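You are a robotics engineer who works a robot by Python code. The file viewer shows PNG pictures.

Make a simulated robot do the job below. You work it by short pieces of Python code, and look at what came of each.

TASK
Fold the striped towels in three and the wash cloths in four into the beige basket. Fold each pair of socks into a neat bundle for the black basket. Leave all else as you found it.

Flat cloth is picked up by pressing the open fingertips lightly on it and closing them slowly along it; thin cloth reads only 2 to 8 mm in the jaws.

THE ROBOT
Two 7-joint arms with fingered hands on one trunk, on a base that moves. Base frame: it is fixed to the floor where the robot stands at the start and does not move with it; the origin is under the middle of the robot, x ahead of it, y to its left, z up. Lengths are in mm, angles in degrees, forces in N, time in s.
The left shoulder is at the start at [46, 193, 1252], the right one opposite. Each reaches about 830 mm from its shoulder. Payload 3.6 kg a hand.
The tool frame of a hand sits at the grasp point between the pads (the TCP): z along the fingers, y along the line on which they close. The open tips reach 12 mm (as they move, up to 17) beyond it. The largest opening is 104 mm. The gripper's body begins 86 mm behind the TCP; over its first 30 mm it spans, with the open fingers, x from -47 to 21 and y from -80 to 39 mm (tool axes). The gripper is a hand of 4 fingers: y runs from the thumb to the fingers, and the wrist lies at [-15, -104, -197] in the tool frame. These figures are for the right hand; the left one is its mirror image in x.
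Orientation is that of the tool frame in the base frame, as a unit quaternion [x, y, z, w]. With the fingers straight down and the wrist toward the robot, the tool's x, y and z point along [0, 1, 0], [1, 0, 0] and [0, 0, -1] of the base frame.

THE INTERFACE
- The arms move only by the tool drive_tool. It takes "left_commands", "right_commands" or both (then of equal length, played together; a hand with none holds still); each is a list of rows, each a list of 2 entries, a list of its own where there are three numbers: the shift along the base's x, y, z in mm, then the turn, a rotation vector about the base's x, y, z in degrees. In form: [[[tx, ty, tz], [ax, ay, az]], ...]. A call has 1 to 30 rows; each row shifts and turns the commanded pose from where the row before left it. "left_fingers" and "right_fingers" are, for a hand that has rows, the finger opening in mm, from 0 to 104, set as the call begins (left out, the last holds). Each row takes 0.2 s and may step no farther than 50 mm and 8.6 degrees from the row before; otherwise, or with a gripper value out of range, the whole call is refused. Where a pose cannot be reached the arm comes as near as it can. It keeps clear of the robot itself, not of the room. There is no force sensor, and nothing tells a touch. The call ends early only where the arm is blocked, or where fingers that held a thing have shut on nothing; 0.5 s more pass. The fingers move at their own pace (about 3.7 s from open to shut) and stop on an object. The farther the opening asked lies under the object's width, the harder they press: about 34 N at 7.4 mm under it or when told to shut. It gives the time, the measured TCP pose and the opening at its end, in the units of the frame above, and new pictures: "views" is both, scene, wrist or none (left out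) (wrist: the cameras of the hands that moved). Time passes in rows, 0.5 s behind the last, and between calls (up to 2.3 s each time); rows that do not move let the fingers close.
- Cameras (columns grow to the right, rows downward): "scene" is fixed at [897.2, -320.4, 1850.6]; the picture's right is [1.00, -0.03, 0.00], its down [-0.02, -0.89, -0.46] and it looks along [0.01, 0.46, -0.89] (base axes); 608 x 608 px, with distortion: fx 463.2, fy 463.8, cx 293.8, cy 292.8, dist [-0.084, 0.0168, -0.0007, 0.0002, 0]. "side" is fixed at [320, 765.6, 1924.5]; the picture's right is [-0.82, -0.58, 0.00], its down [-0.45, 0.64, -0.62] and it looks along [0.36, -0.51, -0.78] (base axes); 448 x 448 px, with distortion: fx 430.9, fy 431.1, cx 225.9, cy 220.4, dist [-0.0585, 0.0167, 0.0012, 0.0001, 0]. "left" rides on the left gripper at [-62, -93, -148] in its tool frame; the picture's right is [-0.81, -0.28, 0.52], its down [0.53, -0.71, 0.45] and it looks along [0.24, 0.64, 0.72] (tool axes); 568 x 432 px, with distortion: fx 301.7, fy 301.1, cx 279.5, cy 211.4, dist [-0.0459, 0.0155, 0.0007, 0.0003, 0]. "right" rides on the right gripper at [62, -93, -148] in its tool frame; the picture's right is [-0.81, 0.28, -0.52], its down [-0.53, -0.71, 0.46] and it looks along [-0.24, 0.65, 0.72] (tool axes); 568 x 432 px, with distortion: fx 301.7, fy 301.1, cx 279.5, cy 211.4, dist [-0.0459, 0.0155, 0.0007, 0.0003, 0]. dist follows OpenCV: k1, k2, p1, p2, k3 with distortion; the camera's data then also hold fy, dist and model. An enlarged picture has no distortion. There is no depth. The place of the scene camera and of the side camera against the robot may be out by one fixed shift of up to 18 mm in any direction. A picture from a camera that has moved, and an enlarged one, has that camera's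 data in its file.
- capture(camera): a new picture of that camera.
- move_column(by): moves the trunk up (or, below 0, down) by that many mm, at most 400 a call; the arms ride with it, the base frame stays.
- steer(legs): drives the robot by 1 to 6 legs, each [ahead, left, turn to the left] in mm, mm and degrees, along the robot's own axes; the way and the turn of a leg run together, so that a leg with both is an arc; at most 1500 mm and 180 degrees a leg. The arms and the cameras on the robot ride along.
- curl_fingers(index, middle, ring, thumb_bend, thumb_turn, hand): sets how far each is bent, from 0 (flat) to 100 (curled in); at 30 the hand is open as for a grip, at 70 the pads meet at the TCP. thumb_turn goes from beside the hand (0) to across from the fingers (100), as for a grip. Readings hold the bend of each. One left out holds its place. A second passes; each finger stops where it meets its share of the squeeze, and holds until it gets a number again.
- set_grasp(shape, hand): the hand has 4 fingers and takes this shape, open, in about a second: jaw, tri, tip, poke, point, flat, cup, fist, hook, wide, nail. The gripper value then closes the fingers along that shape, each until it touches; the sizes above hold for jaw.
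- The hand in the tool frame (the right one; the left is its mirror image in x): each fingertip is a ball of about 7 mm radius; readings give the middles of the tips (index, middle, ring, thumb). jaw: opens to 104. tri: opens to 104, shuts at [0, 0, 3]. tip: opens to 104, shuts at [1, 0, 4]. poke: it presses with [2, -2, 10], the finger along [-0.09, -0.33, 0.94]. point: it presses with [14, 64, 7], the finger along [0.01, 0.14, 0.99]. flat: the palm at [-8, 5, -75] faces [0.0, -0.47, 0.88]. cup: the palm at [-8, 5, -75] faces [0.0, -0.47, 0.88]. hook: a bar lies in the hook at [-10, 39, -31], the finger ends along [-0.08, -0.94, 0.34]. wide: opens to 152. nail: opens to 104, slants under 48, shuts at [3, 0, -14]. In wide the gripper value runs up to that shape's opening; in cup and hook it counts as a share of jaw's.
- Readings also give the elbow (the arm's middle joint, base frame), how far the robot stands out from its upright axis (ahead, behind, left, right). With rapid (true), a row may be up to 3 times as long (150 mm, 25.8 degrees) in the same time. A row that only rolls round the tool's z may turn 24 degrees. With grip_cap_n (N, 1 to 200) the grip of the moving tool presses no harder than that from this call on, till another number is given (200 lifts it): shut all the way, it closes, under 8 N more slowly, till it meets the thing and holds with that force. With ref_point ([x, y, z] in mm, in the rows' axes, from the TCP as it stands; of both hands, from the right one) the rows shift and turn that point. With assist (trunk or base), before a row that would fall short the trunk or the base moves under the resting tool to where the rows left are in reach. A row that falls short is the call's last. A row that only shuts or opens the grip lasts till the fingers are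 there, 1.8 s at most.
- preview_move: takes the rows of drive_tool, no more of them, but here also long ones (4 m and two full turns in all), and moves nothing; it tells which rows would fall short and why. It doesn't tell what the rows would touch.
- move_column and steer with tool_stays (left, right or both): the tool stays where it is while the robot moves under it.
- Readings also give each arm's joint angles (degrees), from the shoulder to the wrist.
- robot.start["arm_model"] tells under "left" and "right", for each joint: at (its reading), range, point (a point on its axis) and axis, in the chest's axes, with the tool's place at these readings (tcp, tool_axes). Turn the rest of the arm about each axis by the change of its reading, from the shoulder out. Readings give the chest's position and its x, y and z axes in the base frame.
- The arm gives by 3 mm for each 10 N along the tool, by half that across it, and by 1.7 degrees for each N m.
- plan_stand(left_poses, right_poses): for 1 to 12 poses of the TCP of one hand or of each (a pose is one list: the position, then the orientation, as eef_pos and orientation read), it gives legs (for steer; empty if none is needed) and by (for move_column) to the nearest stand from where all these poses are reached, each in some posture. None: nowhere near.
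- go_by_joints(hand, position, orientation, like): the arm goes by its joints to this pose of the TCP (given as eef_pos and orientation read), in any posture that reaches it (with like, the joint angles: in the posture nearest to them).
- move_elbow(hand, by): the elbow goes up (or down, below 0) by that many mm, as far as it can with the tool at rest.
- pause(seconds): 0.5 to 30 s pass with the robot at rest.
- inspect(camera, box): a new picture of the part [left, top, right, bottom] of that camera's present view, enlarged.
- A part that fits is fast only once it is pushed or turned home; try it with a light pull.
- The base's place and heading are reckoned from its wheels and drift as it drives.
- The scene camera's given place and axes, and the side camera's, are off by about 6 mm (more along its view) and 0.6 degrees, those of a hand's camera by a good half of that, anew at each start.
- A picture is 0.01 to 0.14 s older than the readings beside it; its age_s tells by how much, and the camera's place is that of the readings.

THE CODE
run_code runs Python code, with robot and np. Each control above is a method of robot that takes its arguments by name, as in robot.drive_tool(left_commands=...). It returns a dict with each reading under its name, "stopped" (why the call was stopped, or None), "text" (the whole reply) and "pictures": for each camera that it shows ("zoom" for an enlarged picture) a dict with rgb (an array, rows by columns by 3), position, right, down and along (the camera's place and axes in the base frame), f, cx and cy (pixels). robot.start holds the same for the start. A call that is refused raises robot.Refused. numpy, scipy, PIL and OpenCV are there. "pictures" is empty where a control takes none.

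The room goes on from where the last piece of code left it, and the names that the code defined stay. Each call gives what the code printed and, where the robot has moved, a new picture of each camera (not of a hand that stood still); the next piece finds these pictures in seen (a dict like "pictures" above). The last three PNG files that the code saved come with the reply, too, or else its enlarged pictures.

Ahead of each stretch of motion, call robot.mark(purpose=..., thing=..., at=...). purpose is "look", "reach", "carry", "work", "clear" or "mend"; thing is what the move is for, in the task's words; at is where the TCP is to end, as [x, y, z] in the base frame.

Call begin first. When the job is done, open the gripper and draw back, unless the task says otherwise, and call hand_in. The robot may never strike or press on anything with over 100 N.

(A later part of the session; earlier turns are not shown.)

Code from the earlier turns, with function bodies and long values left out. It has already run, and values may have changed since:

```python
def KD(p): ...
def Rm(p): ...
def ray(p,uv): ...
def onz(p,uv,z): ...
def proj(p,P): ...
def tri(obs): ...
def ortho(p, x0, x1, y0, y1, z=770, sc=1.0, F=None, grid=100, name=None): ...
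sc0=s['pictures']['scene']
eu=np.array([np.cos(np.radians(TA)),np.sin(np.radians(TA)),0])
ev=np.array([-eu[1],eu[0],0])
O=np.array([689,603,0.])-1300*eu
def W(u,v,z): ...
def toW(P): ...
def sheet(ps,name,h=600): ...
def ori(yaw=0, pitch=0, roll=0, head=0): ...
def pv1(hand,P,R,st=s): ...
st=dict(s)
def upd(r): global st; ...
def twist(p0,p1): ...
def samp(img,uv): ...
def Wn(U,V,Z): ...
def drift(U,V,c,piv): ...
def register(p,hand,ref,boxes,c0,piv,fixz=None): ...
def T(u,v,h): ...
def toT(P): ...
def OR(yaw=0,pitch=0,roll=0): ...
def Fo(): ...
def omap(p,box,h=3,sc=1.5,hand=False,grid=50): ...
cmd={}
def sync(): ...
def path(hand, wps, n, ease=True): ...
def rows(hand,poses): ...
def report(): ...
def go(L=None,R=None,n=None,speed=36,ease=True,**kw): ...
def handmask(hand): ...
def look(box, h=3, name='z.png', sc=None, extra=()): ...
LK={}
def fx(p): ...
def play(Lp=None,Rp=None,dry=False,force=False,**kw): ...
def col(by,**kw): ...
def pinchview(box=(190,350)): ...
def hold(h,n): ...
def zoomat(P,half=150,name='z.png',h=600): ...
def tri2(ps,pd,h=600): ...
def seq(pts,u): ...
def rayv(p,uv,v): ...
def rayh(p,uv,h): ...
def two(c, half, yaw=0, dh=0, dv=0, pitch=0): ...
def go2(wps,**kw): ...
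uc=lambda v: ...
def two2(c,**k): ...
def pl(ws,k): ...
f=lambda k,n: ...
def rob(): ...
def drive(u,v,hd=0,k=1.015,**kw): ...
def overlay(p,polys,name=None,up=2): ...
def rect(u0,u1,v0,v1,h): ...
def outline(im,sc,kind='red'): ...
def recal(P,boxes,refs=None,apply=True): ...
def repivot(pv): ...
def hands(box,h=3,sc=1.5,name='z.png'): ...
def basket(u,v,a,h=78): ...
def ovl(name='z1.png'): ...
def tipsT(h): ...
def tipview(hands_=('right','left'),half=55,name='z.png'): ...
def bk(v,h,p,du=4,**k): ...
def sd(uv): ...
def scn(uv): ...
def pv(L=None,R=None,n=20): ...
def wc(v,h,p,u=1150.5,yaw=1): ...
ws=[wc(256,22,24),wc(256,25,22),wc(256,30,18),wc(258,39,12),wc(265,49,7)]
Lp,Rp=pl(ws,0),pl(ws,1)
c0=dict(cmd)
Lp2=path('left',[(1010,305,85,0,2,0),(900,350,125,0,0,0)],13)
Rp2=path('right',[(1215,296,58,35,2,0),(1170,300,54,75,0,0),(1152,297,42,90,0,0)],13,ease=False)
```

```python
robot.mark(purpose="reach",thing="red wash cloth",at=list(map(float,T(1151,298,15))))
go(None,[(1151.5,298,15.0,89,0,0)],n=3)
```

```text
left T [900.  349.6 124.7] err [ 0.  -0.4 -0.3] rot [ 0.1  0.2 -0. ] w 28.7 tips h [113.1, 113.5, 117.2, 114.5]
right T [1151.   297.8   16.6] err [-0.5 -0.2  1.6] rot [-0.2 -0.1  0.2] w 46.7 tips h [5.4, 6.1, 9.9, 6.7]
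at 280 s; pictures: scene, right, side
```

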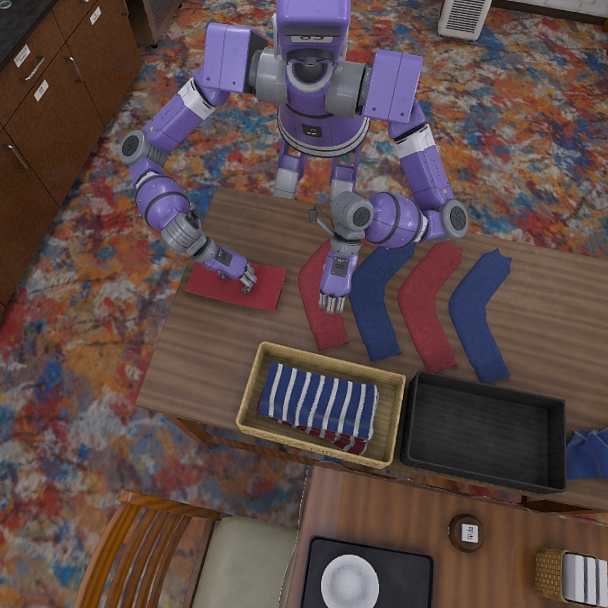

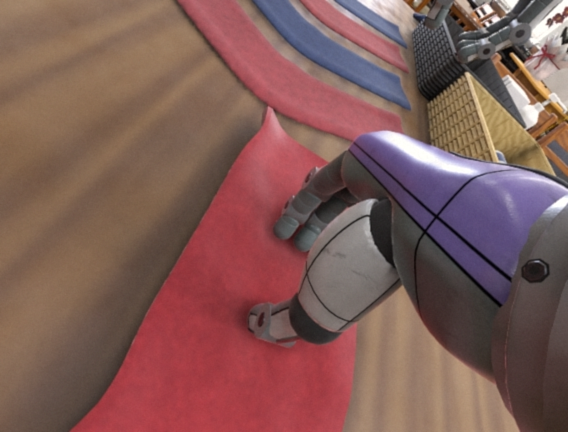

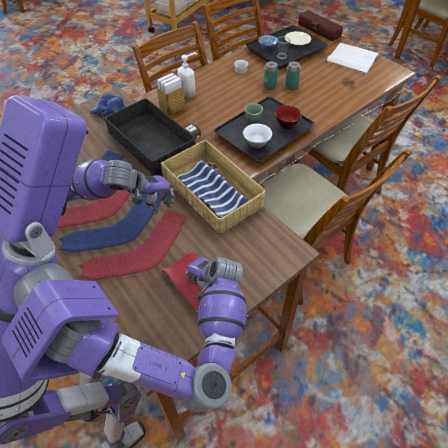

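```python
robot.mark(purpose="work",thing="red wash cloth",at=list(map(float,T(1151,298,15))))
n=10
play(None,[(T(1151.5,298,15.0-0.5*f(k,3)),OR(89,0,0)) for k in range(1,n+1)],rf=0)
look((990,1310,200,420),h=8,name='b.png',sc=2,extra=('right',))
zoomat((1150,310,10),half=130,name='a.png',h=700)
```

```text
left T [899.9 349.4 124.6] err [-0.1 -0.6 -0.4] rot [ 0.1  0.2 -0. ] w 28.7 tips h [113.0, 113.4, 117.1, 114.4]
right T [1149.9  298.7   18.1] err [-1.6  0.7  3.6] rot [-0.2 -0.1  0.2] w 0.0 tips h [7.1, 6.2, 11.1, 7.9]
at 284 s; pictures: scene, right, side, b.png, a.png
```

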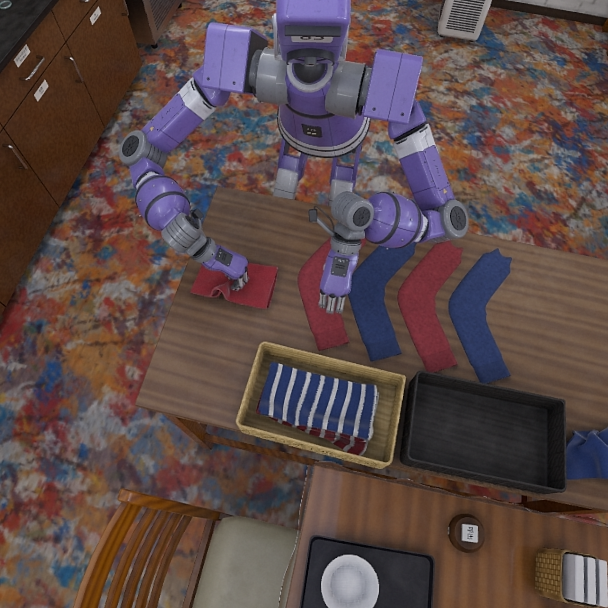

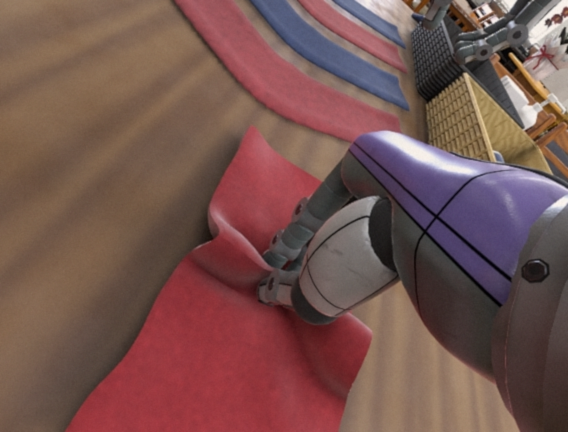

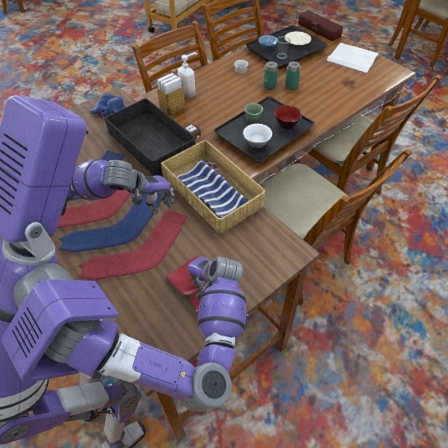

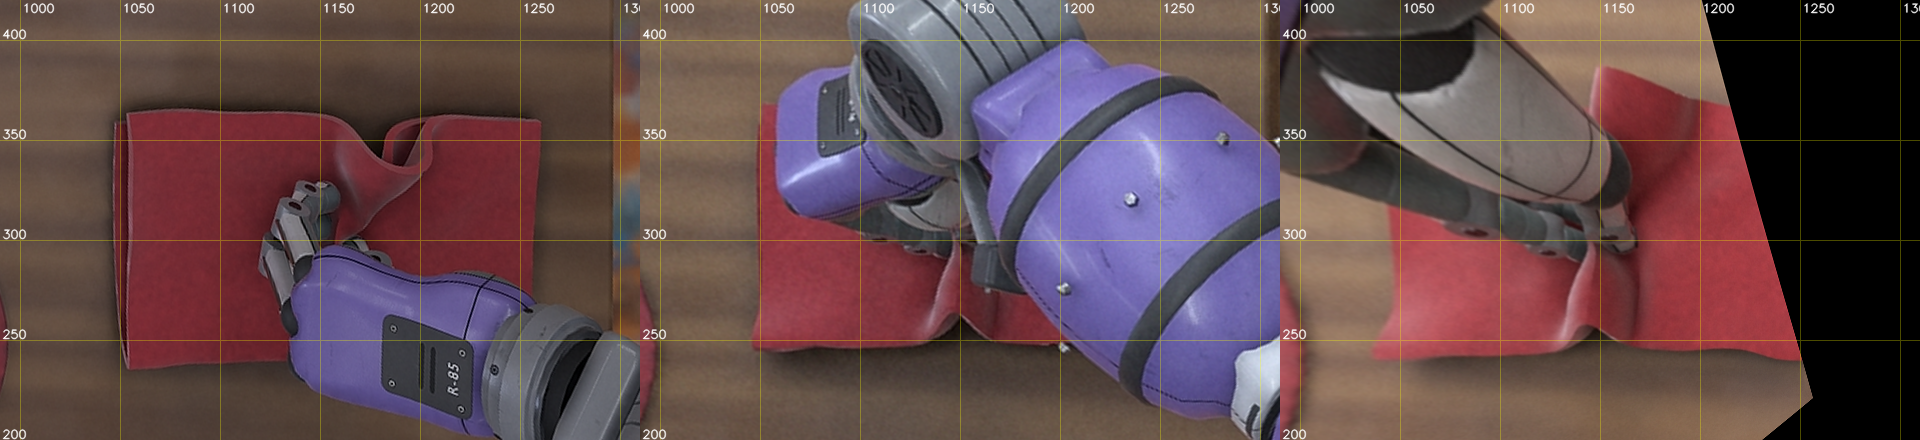

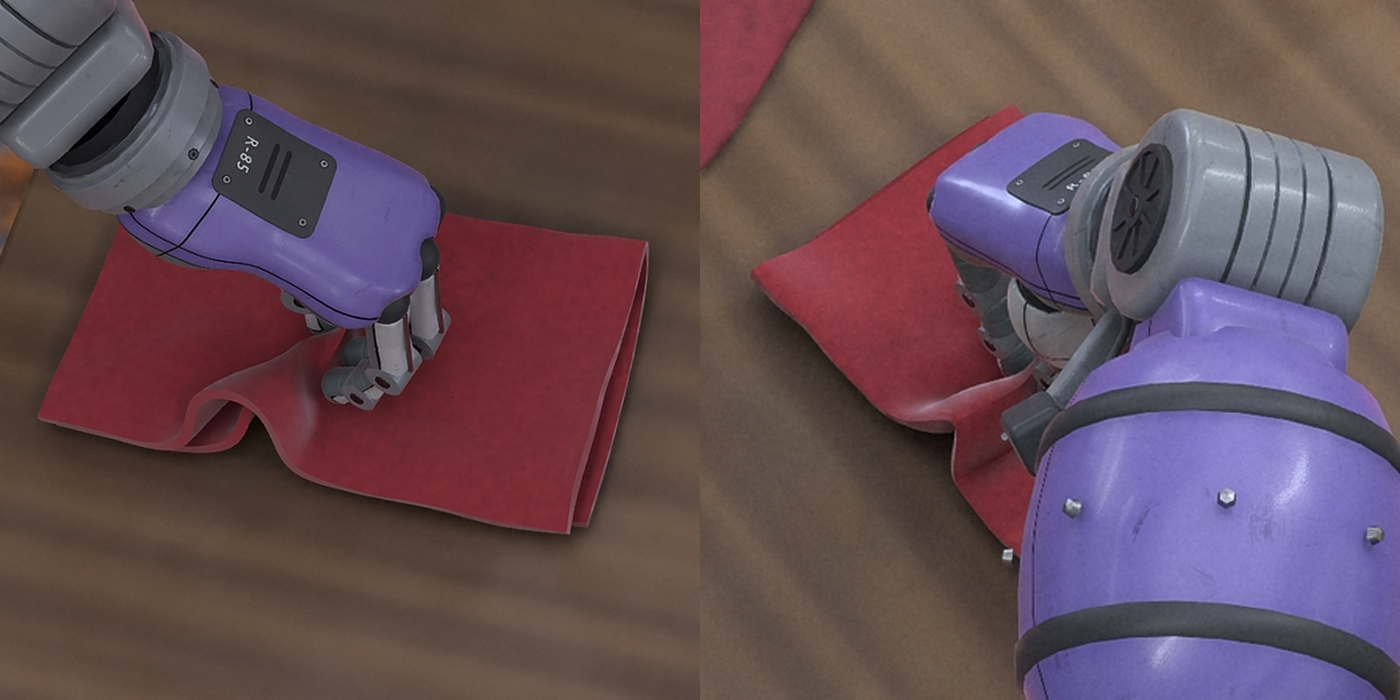

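```python
go(None,[(1151,302,60,89,0,0),(1145,325,125,82,0,0),(1135,350,152,70,0,0)],n=10)
zoomat((1140,345,90),half=130,name='a.png',h=700)
```

```text
left T [900.  349.8 124.5] err [ 0.  -0.2 -0.5] rot [ 0.1  0.2 -0. ] w 28.7 tips h [112.9, 113.3, 117.0, 114.3]
right T [1134.4  350.2  152.3] err [-0.6  0.2  0.3] rot [-0.2  0.   0.1] w 0.0 tips h [141.6, 140.4, 145.3, 142.1]
at 287 s; pictures: scene, right, side, a.png
```

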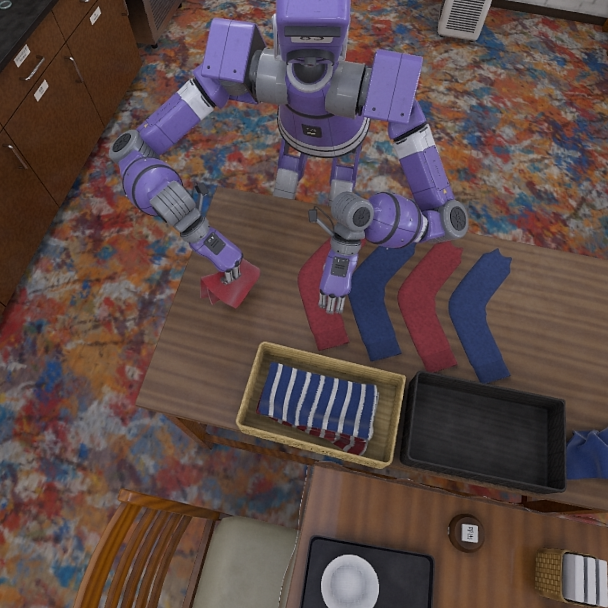

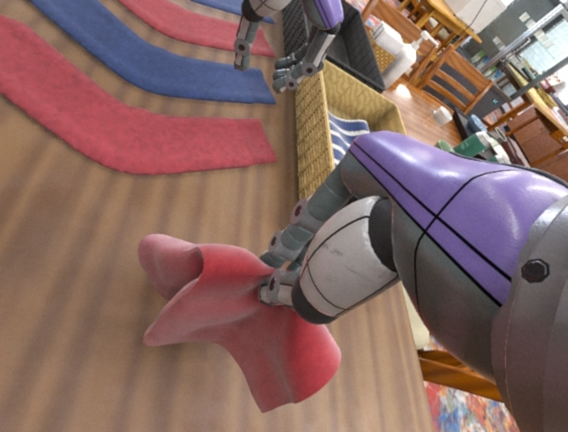

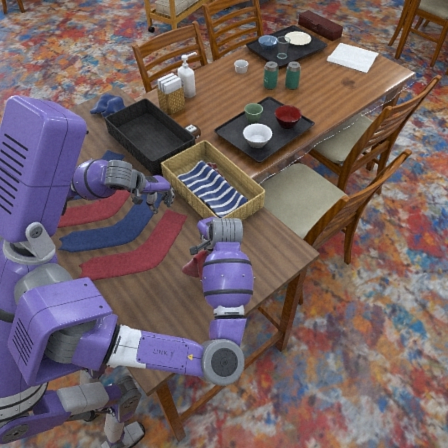

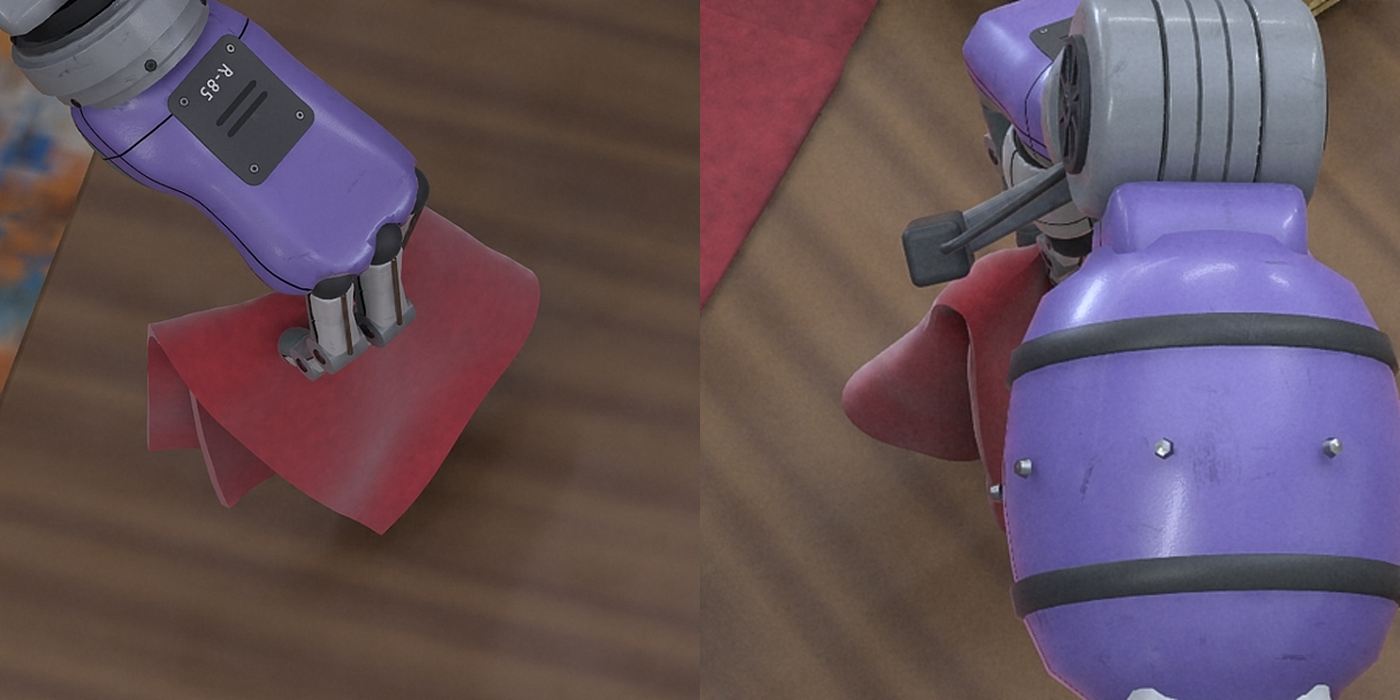

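```python
z1=robot.inspect(camera='right',box=[110,200,370,430])['pictures']['zoom']
z2=robot.capture(camera='left')['pictures']['left']
z3=robot.inspect(camera='scene',box=[190,245,275,320])['pictures']['zoom']
sheet([z1,z3],'a.png',750)
sheet([z2],'b.png',600)
print(np.round(tipsT('right'),1))
```

```text
[[1129.4  344.8  148.6]
 [1136.5  362.5  147.4]
 [1143.2  376.8  152.3]
 [1146.9  346.1  149.1]]
at 289 s; pictures: a.png, b.png
```

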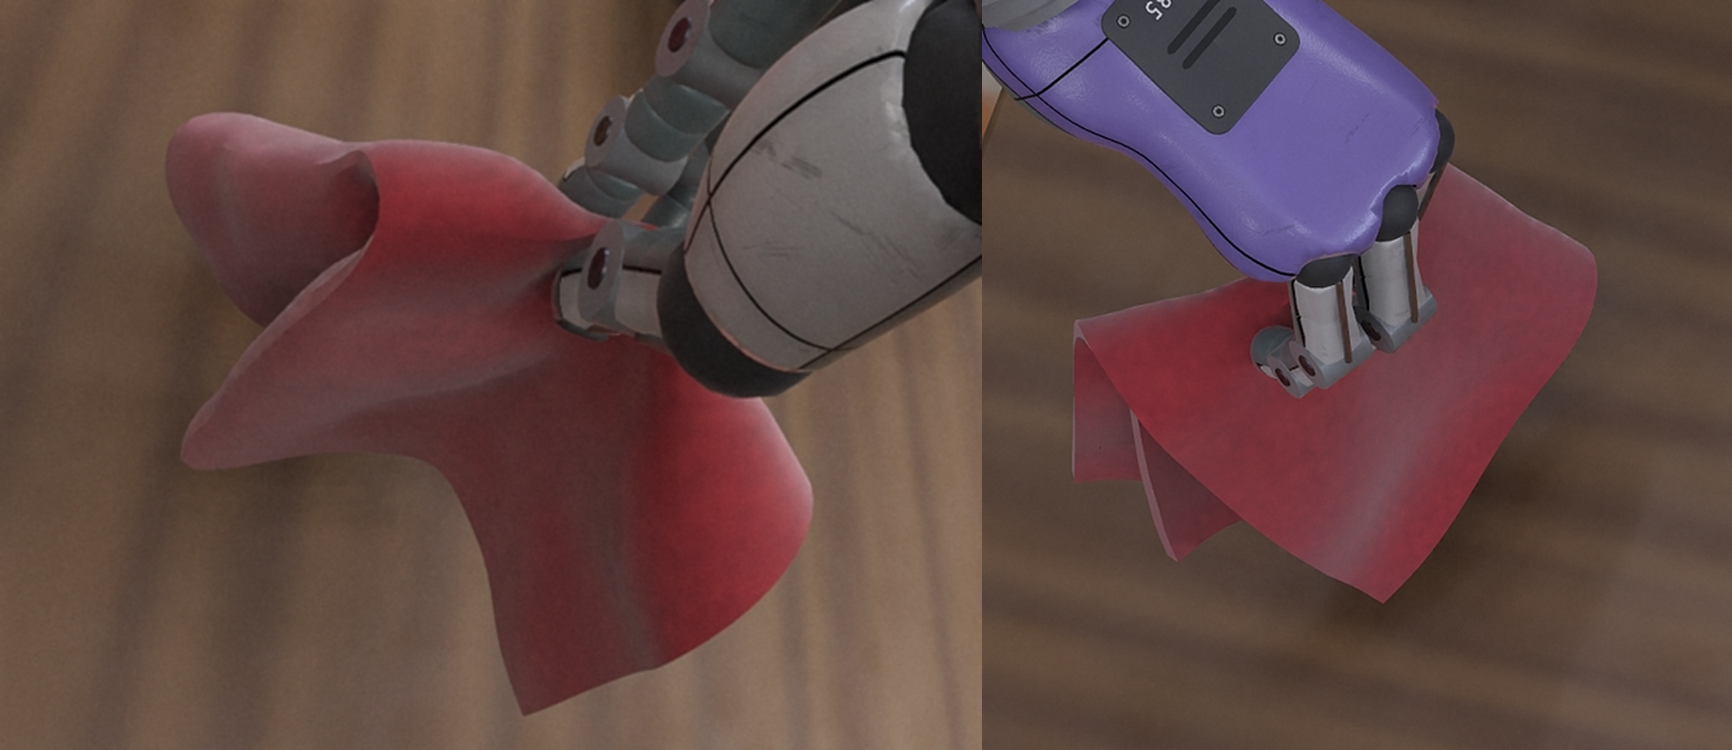

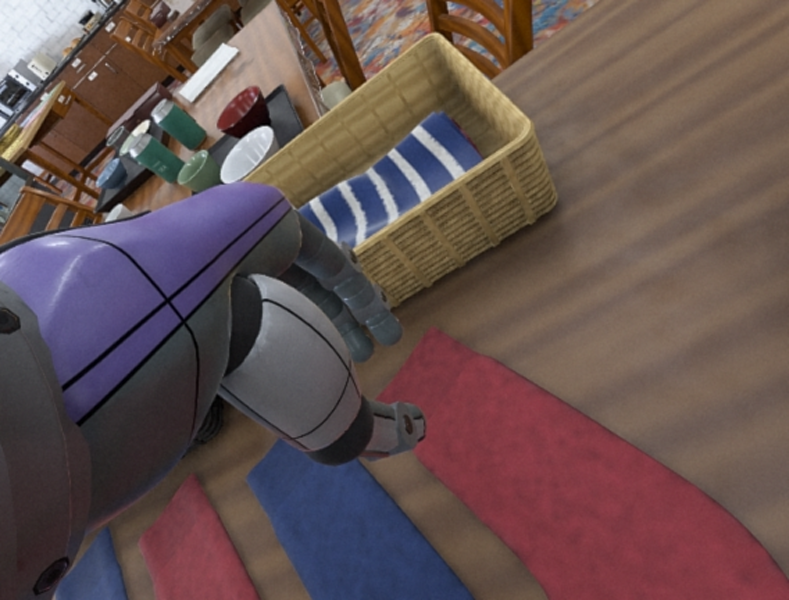

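```python
def t3(obs):
    X,e=tri(obs);return toT(X).round(1),e
def px(z,p,h,x0=0): return (np.array(p,float)-[x0,0])*z['rgb'].shape[0]/h
w1=z1['rgb'].shape[1]*750/z1['rgb'].shape[0]
print('open thumb corner',t3([(z1,px(z1,(525,714),750)),(fx(z3),px(z3,(1075,478),750,w1))]))
print('ridge open end',t3([(z1,px(z1,(810,490),750)),(fx(z3),px(z3,(1078,322),750,w1))]))
zs=LK['side'];ws_=LK['scene']['rgb'].shape[1]*700/LK['scene']['rgb'].shape[0]
print('F finger flute',t3([(z1,px(z1,(170,150),750)),(fx(zs),px(zs,(845,395),700,ws_))]))
print('F finger flute sc',t3([(fx(z3),px(z3,(1594,262),750,w1)),(fx(zs),px(zs,(845,395),700,ws_))]))
print('F top',t3([(z1,px(z1,(368,152),750)),(fx(zs),px(zs,(948,308),700,ws_))]))
for h in (20,30,40,50): print(h,'Fthumb',rayh(z1,px(z1,(185,462),750),h),'openfinger',rayh(fx(z3),px(z3,(1383,602),750,w1),h),'inner',rayh(fx(z3),px(z3,(1177,560),750,w1),h))
```

```text
open thumb corner (array([1216.1,  381.5,   54.9]), [0.8, 0.8])
ridge open end (array([1186.2,  384.6,  162.4]), [6.6, 6.6])
F finger flute (array([1111.1,  273.5,   96.2]), [2.5, 2.5])
F finger flute sc (array([1088.2,  284. ,   60.1]), [0.4, 0.4])
F top (array([1132.1,  302.5,  151. ]), [2.6, 2.6])
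20 Fthumb [1162.8  301.5   20. ] openfinger [1127.6  384.9   20. ] inner [1189.8  384.8   20. ]
30 Fthumb [1164.1  300.    30. ] openfinger [1125.2  389.3   30. ] inner [1186.8  389.1   30. ]
40 Fthumb [1165.4  298.5   40. ] openfinger [1122.8  393.6   40. ] inner [1183.8  393.5   40. ]
50 Fthumb [1166.7  297.    50. ] openfinger [1120.5  397.9   50. ] inner [1180.8  397.8   50. ]
at 289 s; pictures: none, as the robot has not moved
```

```python
W=[(1250,340,158,80,-5,0),(1345,328,145,88,-12,0),(1362,322,85,90,-18,0),(1335,320,36,90,-24,0),(1280,320,25,90,-25,0),(1145,320,23,90,-25,0)]
pv(None,W,30)
robot.mark(purpose="work",thing="red wash cloth",at=list(map(float,T(1145,320,23))))
go(None,W,n=22)
look((1060,1320,200,430),h=12,name='b.png',sc=2.3,extra=('right',))
zoomat((1200,320,10),half=120,name='a.png',h=700)
```

```text
Traceback (most recent call last):
  File "code118", line 2, in <module>
    pv(None,W,30)
    ~~^^^^^^^^^^^
  File "code97", line 7, in pv
    if R is not None:a['right_commands']=rows('right',path('right',R,n,False))
                                                      ~~~~^^^^^^^^^^^^^^^^^^^
  File "code13", line 20, in path
    Ps=[cmd[hand][0]]+[T(*w[:3]) for w in wps];Rs=[cmd[hand][1]]+[OR(*w[3:]) for w in wps]
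                       ~^^^^^^^^
  File "code13", line 4, in T
    a,b=drift(u,v,CAL['c'],CAL['piv']); return W(a,b,ZT+h)
                                               ~^^^^^^^^^^
TypeError: 'list' object is not callable
at 289 s; pictures: none, as the robot has not moved
```

```python
def W(u,v,z): return O+u*eu+v*ev+np.array([0,0,z])
assert np.linalg.norm(T(1135,350,152)-cmd['right'][0])<0.01
wp=[(1250,340,158,80,-5,0),(1345,328,145,88,-12,0),(1362,322,85,90,-18,0),(1335,320,36,90,-24,0),(1280,320,25,90,-25,0),(1145,320,23,90,-25,0)]
robot.mark(purpose="work",thing="red wash cloth",at=list(map(float,T(1145,320,23))))
go(None,wp,n=22)
look((1060,1320,200,430),h=12,name='b.png',sc=2.3,extra=('right',))
zoomat((1200,320,10),half=120,name='a.png',h=700)
```

```text
left T [900.1 349.9 124.8] err [ 0.1 -0.1 -0.2] rot [ 0.1  0.2 -0. ] w 28.7 tips h [113.2, 113.6, 117.3, 114.6]
right T [1143.8  320.3   23.1] err [-1.2  0.3  0.1] rot [ 0.1  0.2 -0.1] w 0.0 tips h [11.6, 10.7, 15.6, 19.5]
at 293 s; pictures: scene, right, side, b.png, a.png
```

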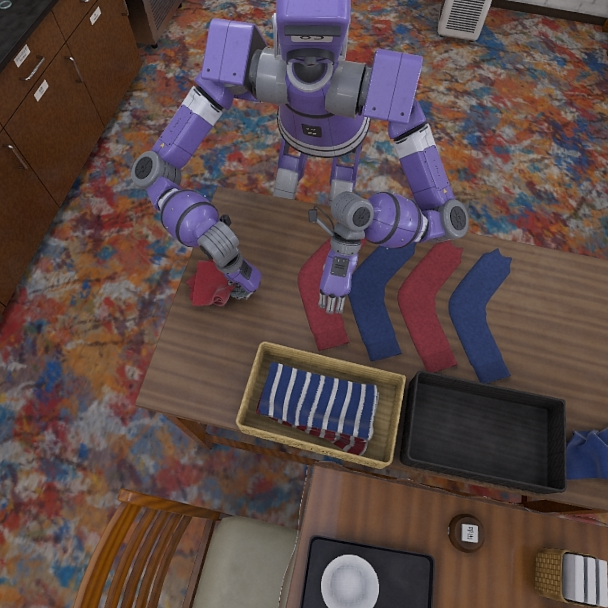

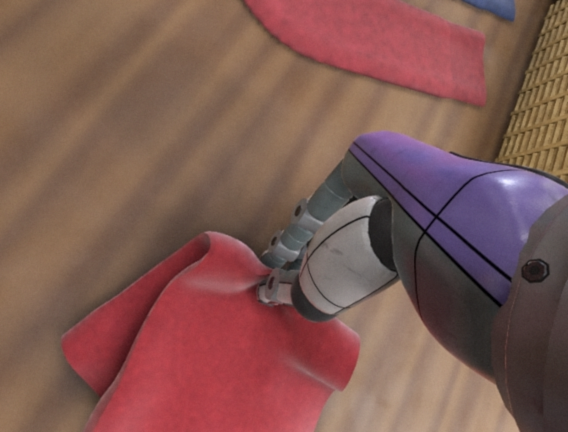

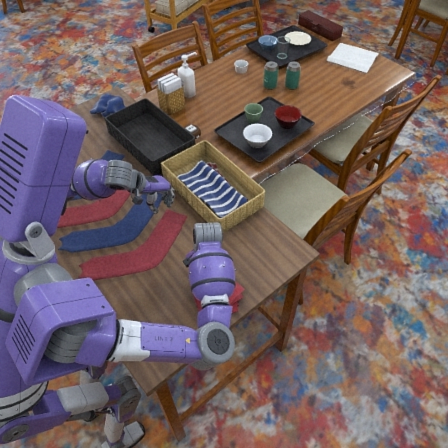

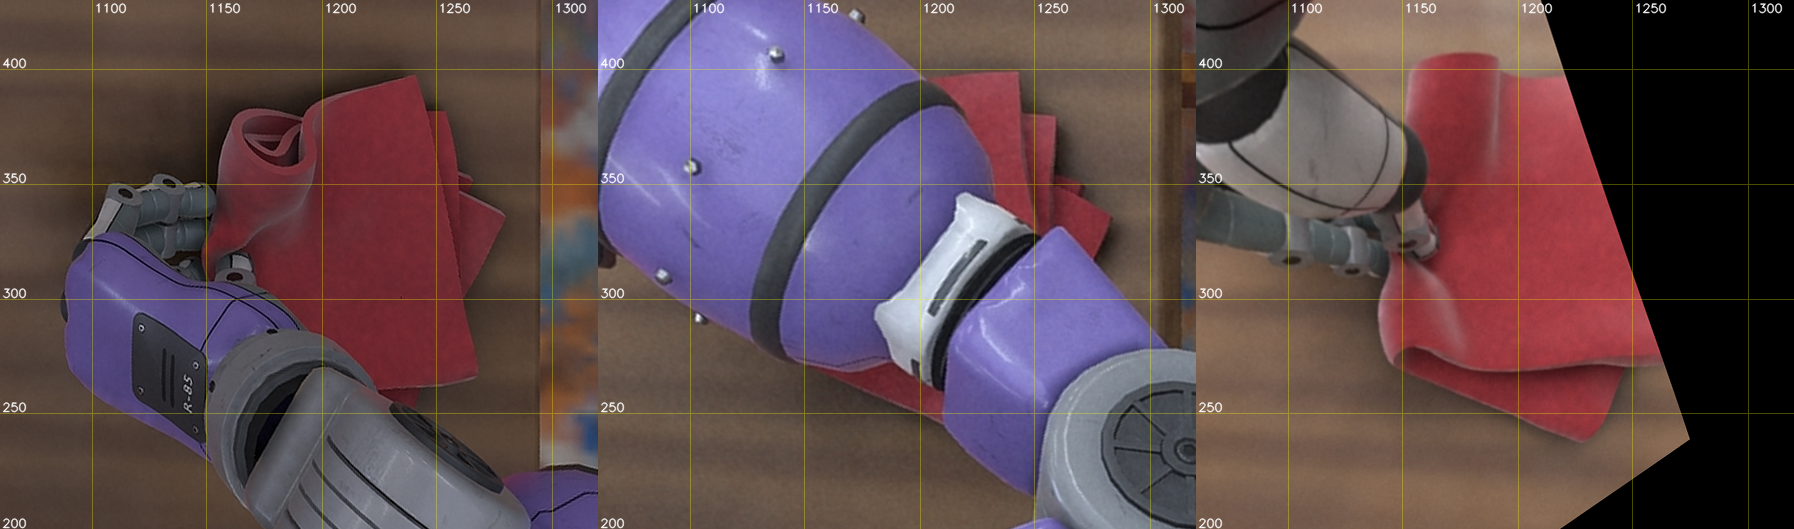

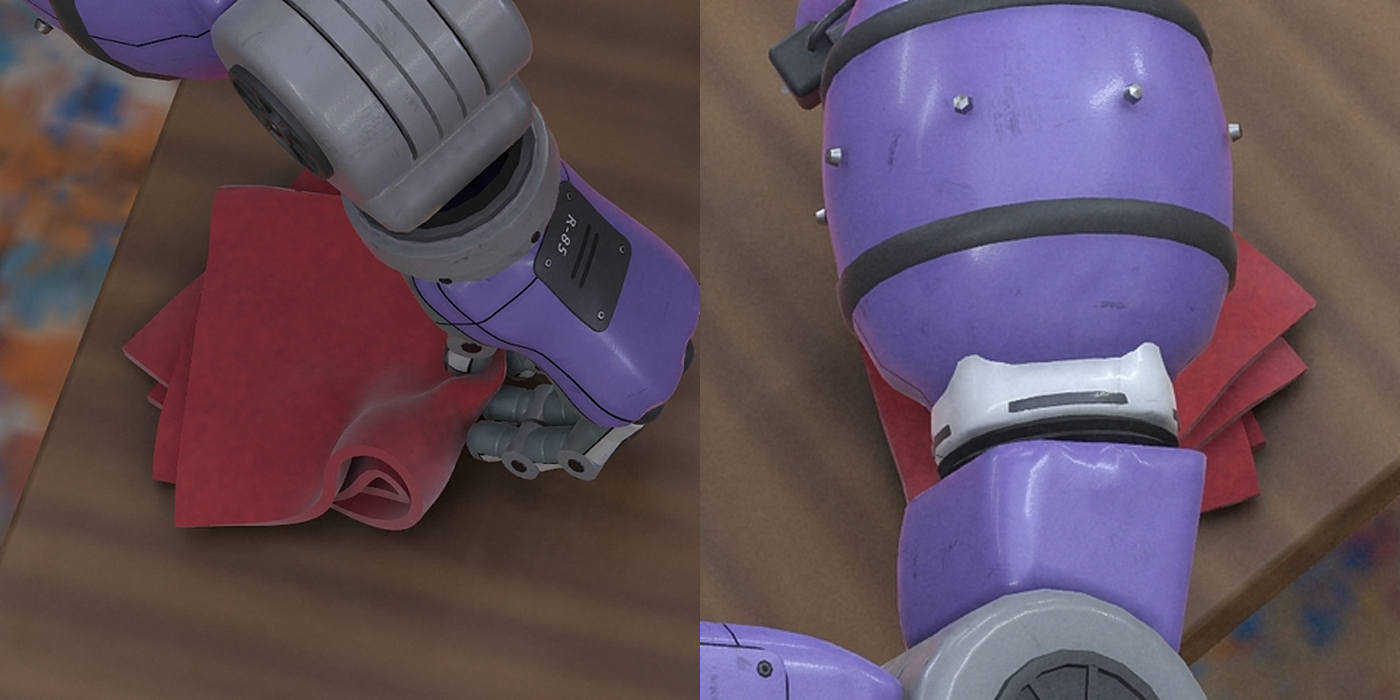

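```python
robot.mark(purpose="mend",thing="red wash cloth",at=list(map(float,T(1270,320,150))))
go(None,[(1165,320,65,90,-18,0),(1225,320,130,90,-5,0),(1272,320,152,90,5,0)],n=10)
z1=robot.inspect(camera='right',box=[90,170,390,431])['pictures']['zoom']
c=proj(fx(sc0),T(1275,320,90))[0];z3=robot.inspect(camera='scene',box=[int(c[0]-42),int(c[1]-42),int(c[0]+42),int(c[1]+42)])['pictures']['zoom']
sheet([z1,z3],'a.png',750)
```

```text
left T [900.1 349.9 124.8] err [ 0.1 -0.1 -0.2] rot [ 0.1  0.2 -0. ] w 28.7 tips h [113.2, 113.6, 117.3, 114.6]
right T [1271.5  319.9  152.1] err [-0.5 -0.1  0.1] rot [-0.4  0.1 -0.1] w 0.0 tips h [141.8, 138.9, 145.3, 141.0]
at 296 s; pictures: scene, right, side, a.png
```

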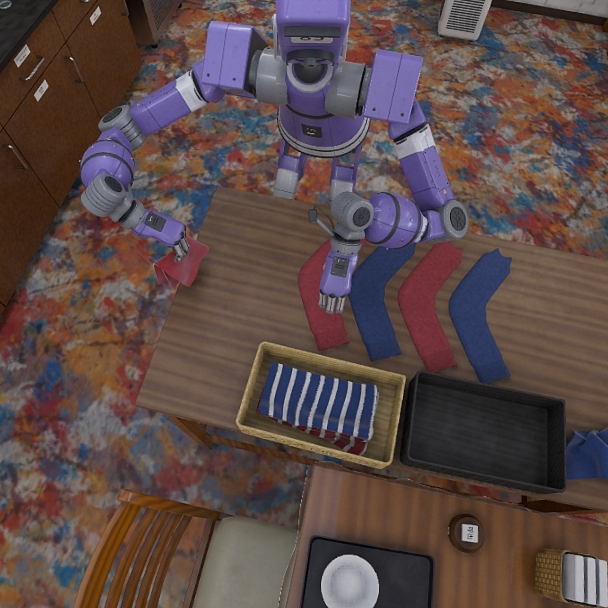

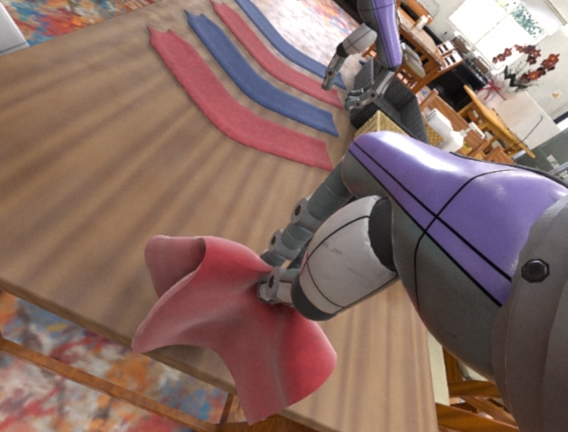

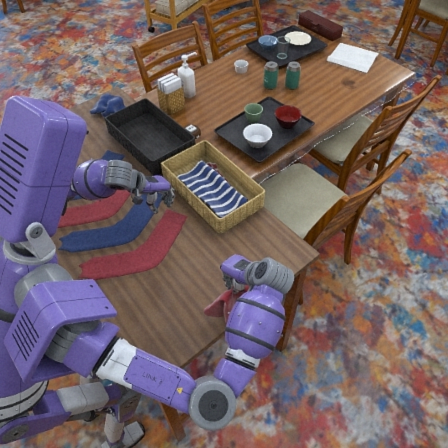

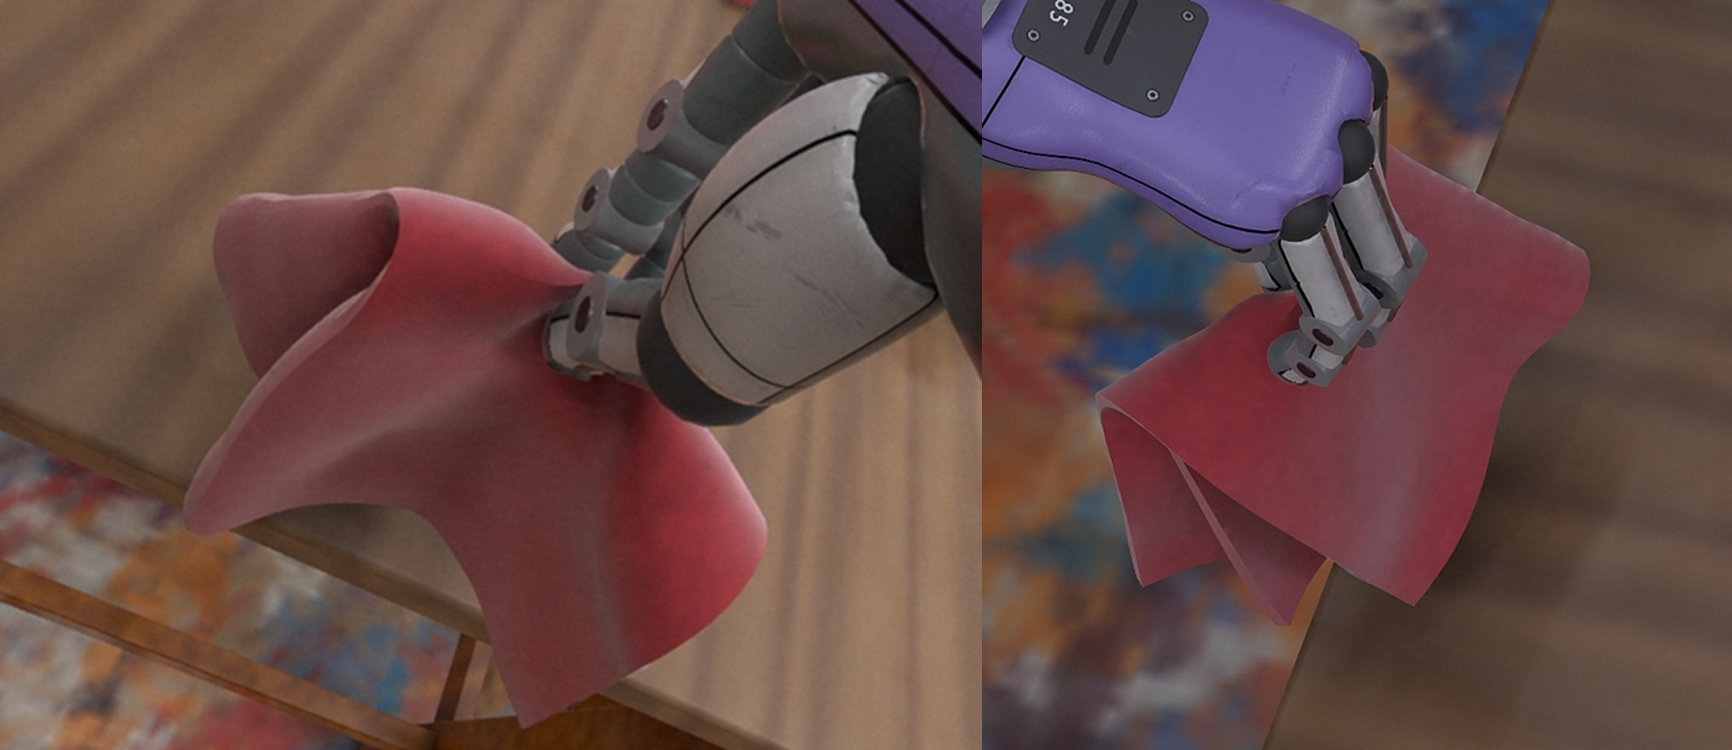

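```python
w1=z1['rgb'].shape[1]*750/z1['rgb'].shape[0]
def sph(z,p,d,c=(1272,320,156)):
    o,v=ray(z,p);C=T(*c);b=(C-o)@v;q=b*b-((C-o)@(C-o)-d*d)
    return toT(o+v*(b+np.sqrt(max(q,0)))).round(0)
for nm,p,d in (('O finger open',(1414,604),135),('O finger F',(1588,262),130),('I thumb open',(1283,622),150),('O thumb open',(1141,585),135)):
    print(nm,sph(fx(z3),px(z3,p,750,w1),d))
for nm,p,d in (('F thumb',(192,522),130),('O thumb open',(524,726),135),('F finger',(222,215),130),('finger hem',(255,372),122)):
    print(nm,sph(z1,px(z1,p,750),d))
```

```text
O finger open [1261.  354.   26.]
O finger F [1236.  246.   55.]
I thumb open [1301.  363.   15.]
O thumb open [1331.  376.   48.]
F thumb [1318.  279.   41.]
O thumb open [1332.  380.   51.]
F finger [1248.  242.   55.]
finger hem [1279.  274.   43.]
at 296 s; pictures: none, as the robot has not moved
```

```python
go(None,[(1195,335,155,85,2,0)],n=5)
print({k:v for k,v in st.items() if 'bend' in k or 'curl' in k})
r=upd(robot.curl_fingers(middle=48,ring=45,hand='right'));print(r['text'][:900])
def hang(c,name='a.png'):
    global z1,z3,w1
    z1=robot.inspect(camera='right',box=[90,170,390,431])['pictures']['zoom']
    c=proj(fx(sc0),T(*c))[0];z3=robot.inspect(camera='scene',box=[int(c[0]-42),int(c[1]-42),int(c[0]+42),int(c[1]+42)])['pictures']['zoom']
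    w1=z1['rgb'].shape[1]*750/z1['rgb'].shape[0];sheet([z1,z3],name,750)
hang((1195,335,90))
```

```text
left T [900.2 349.9 124.8] err [ 0.2 -0.1 -0.2] rot [ 0.1  0.2 -0. ] w 28.7 tips h [113.2, 113.6, 117.3, 114.6]
right T [1193.7  334.9  154.5] err [-1.3 -0.1 -0.5] rot [-0.1 -0.1 -0.2] w 0.0 tips h [144.1, 141.0, 147.4, 143.5]
{'left_bend': [58.0, 59.0, 58.0, 59.0, 100.0], 'right_bend': [70.0, 70.0, 72.0, 67.0, 100.0]}
t: 300.7
left_eef_pos: [1014.2, 166.2, 905.7]
left_orientation: [0.995, -0.097, -0.002, -0.001]
left_grip_width: 28.7
left_shape: jaw
left_bend: [58.0, 59.0, 58.0, 59.0, 100.0]
left_fingertips: [[-6.1, 22.1, 4.6], [11.3, 22.4, 4.1], [28.0, 23.3, 0.3], [-0.1, -22.9, 3.2]]
left_joint angles: [68.7, 38.9, -37.9, 128.6, 31.5, -102.2, 52.4]
left_elbow: [1287.0, 349.0, 961.0]
right_eef_pos: [728.5, 237.5, 935.5]
right_orientation: [0.799, 0.601, 0.011, 0.016]
right_grip_width: 18.6
right_shape: fingers
right_bend: [74.0, 48.0, 47.0, 83.0, 100.0]
right_fingertips: [[5.0, -9.5, -1.3], [-11.5, 36.5, 4.6], [-26.7, 36.7, 1.4], [-3.3, 20.4, -13.8]]
right_joint angles: [81.8, 48.4, -40.2, 103.7, 96.4, -84.1, -41.7]
right_elbow: [515.0, 505.0, 1025.0]
trunk travel left (down, up): [-378.0, 158.0]
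robot x, y, heading: [973.9, 676.3, -102.1]
stands out: [550.0, 260.0, 450.0, 490.0]
chest position: [962.
at 301 s; pictures: scene, right, side, a.png
```

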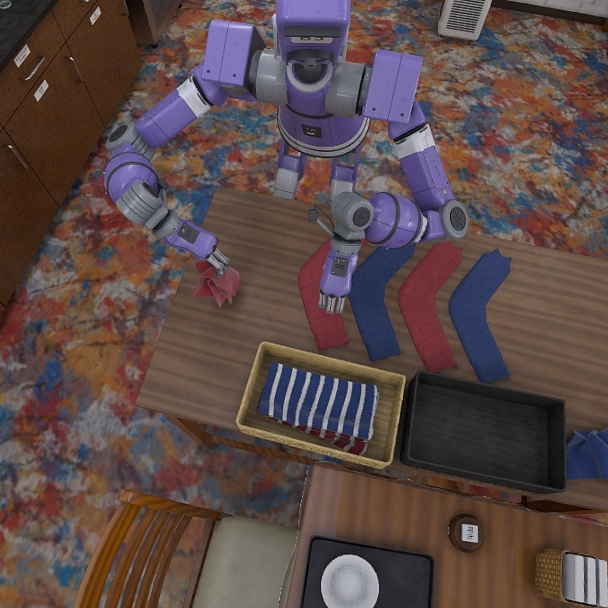

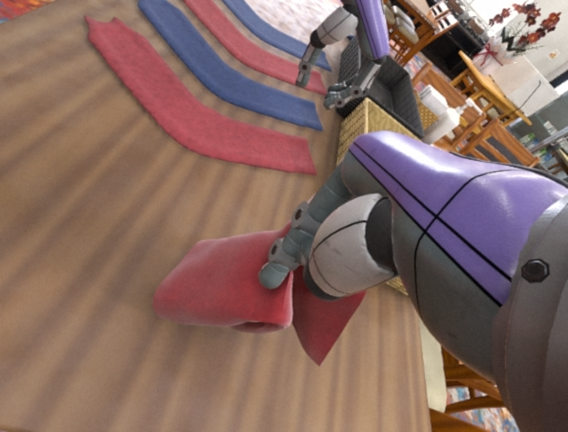

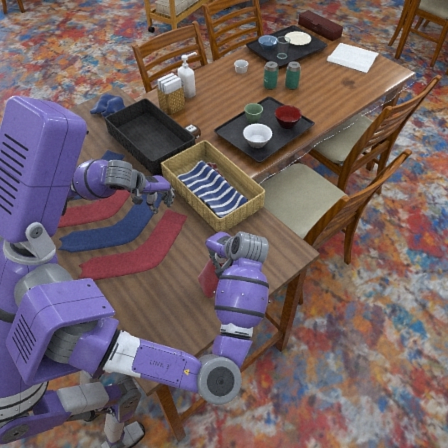

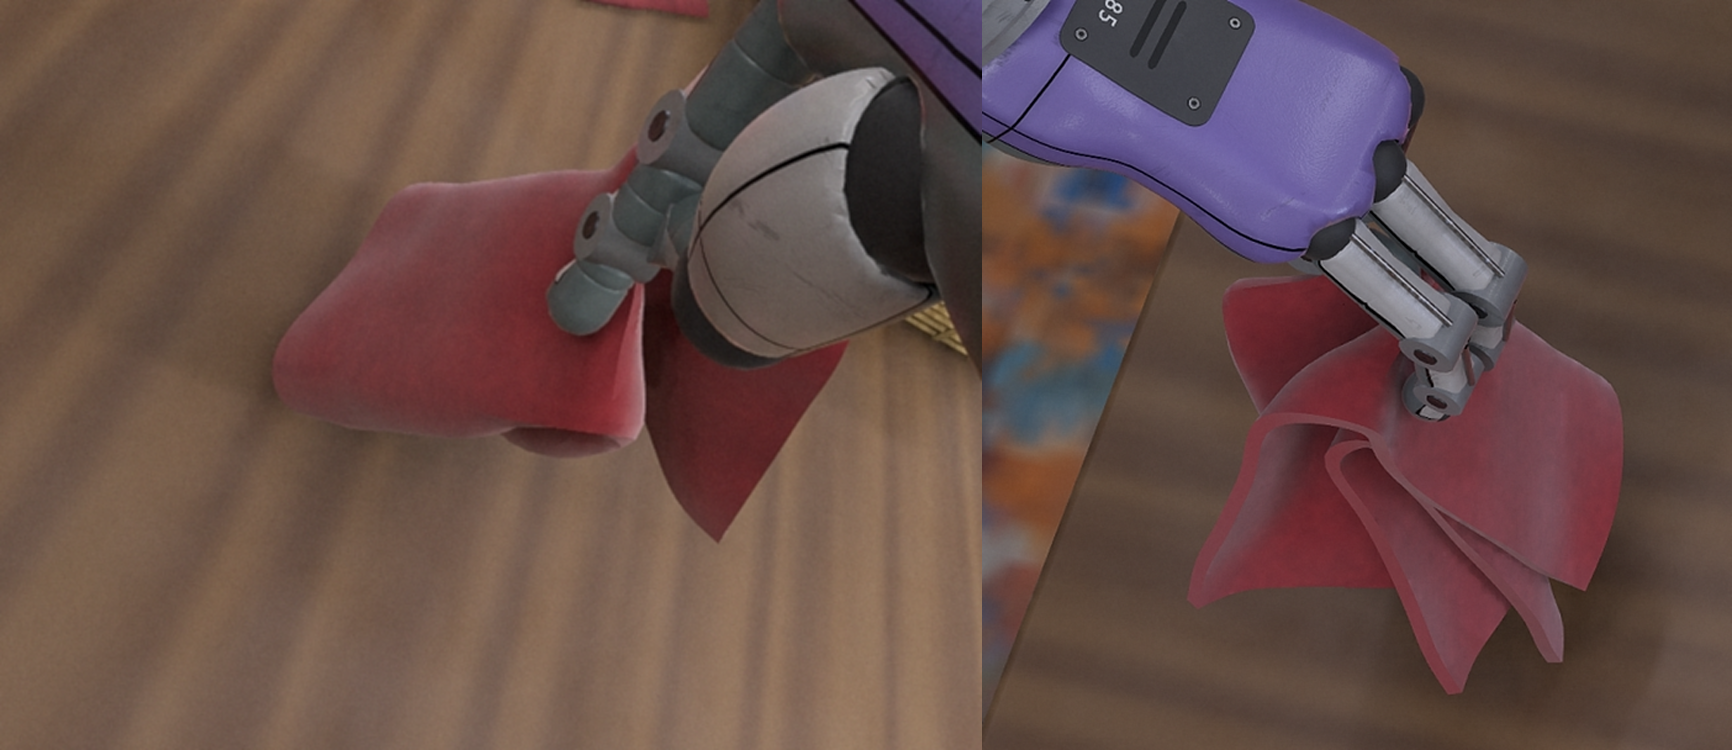

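```python
print(np.round(tipsT('right'),0))
c=(1188,333,156)
for nm,p,d in (('O finger open',(1585,590),135),('O finger F',(1612,385),128),('I finger',(1556,660),150),('I thumb',(1455,692),150),('O thumb open',(1196,604),135),('F thumb',(1225,300),128),('O ridge',(1290,415),62),('I ridge',(1352,445),85)):
    print(nm,sph(fx(z3),px(z3,p,750,w1),d,c))
print(t3([(z1,px(z1,(718,541),750)),(fx(z3),px(z3,(1196,604),750,w1))]))
print(t3([(z1,px(z1,(275,375),750)),(fx(z3),px(z3,(1612,385),750,w1))]))
print(t3([(z1,px(z1,(560,455),750)),(fx(z3),px(z3,(1228,295),750,w1))]))
zoomat((1195,335,90),half=110,name='b.png',h=700)
```

```text
[[1203.  329.  155.]
 [1159.  350.  151.]
 [1160.  365.  155.]
 [1175.  340.  169.]]
O finger open [1130.  359.   37.]
O finger F [1139.  296.   44.]
I finger [1136.  376.   22.]
I thumb [1162.  391.   20.]
O thumb open [1235.  390.   43.]
F thumb [1255.  297.   53.]
O ridge [1208.  354.  101.]
I ridge [1198.  345.   73.]
(array([1216.1,  414.1,   98.4]), [0.1, 0.1])
(array([1166.6,  285.1,   -6.7]), [21.6, 21.6])
(array([1224.3,  341.5,  137.8]), [1.3, 1.3])
at 303 s; pictures: b.png
```

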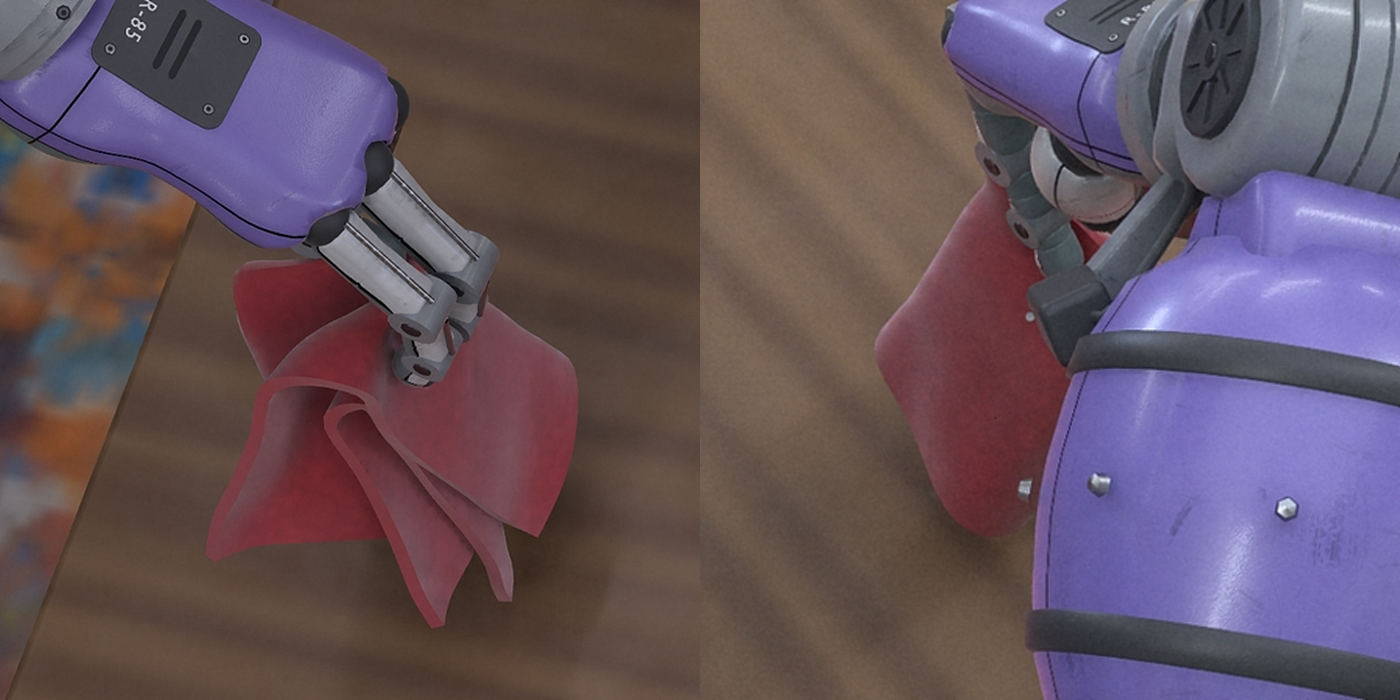

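```python
robot.mark(purpose="mend",thing="red wash cloth",at=list(map(float,T(1050,290,110))))
go([(1050,290,110,-55,40,0)],None,lf=60)
zl=robot.capture(camera='left')['pictures']['left'];c=proj(zl,T(1195,335,100))[0];print(c)
b=[int(c[0]-100),int(c[1]-100),int(c[0]+100),int(c[1]+100)];b=[max(0,b[0]),max(0,b[1]),min(567,b[2]),min(431,b[3])]
z2=robot.inspect(camera='left',box=b)['pictures']['zoom'];sheet([z2],'b.png',800)
hang((1195,335,90))
```

```text
left T [1050.8  290.2  109.4] err [ 0.8  0.2 -0.6] rot [ 0.  -0.   0.2] w 59.7 tips h [123.1, 123.3, 126.8, 75.3]
right T [1194.1  335.   154.6] err [-0.9  0.  -0.4] rot [-0.2 -0.2 -0. ] w 18.8 tips h [148.5, 144.4, 149.7, 162.2]
[338.56 192.95]
at 306 s; pictures: scene, left, side, b.png, a.png
```

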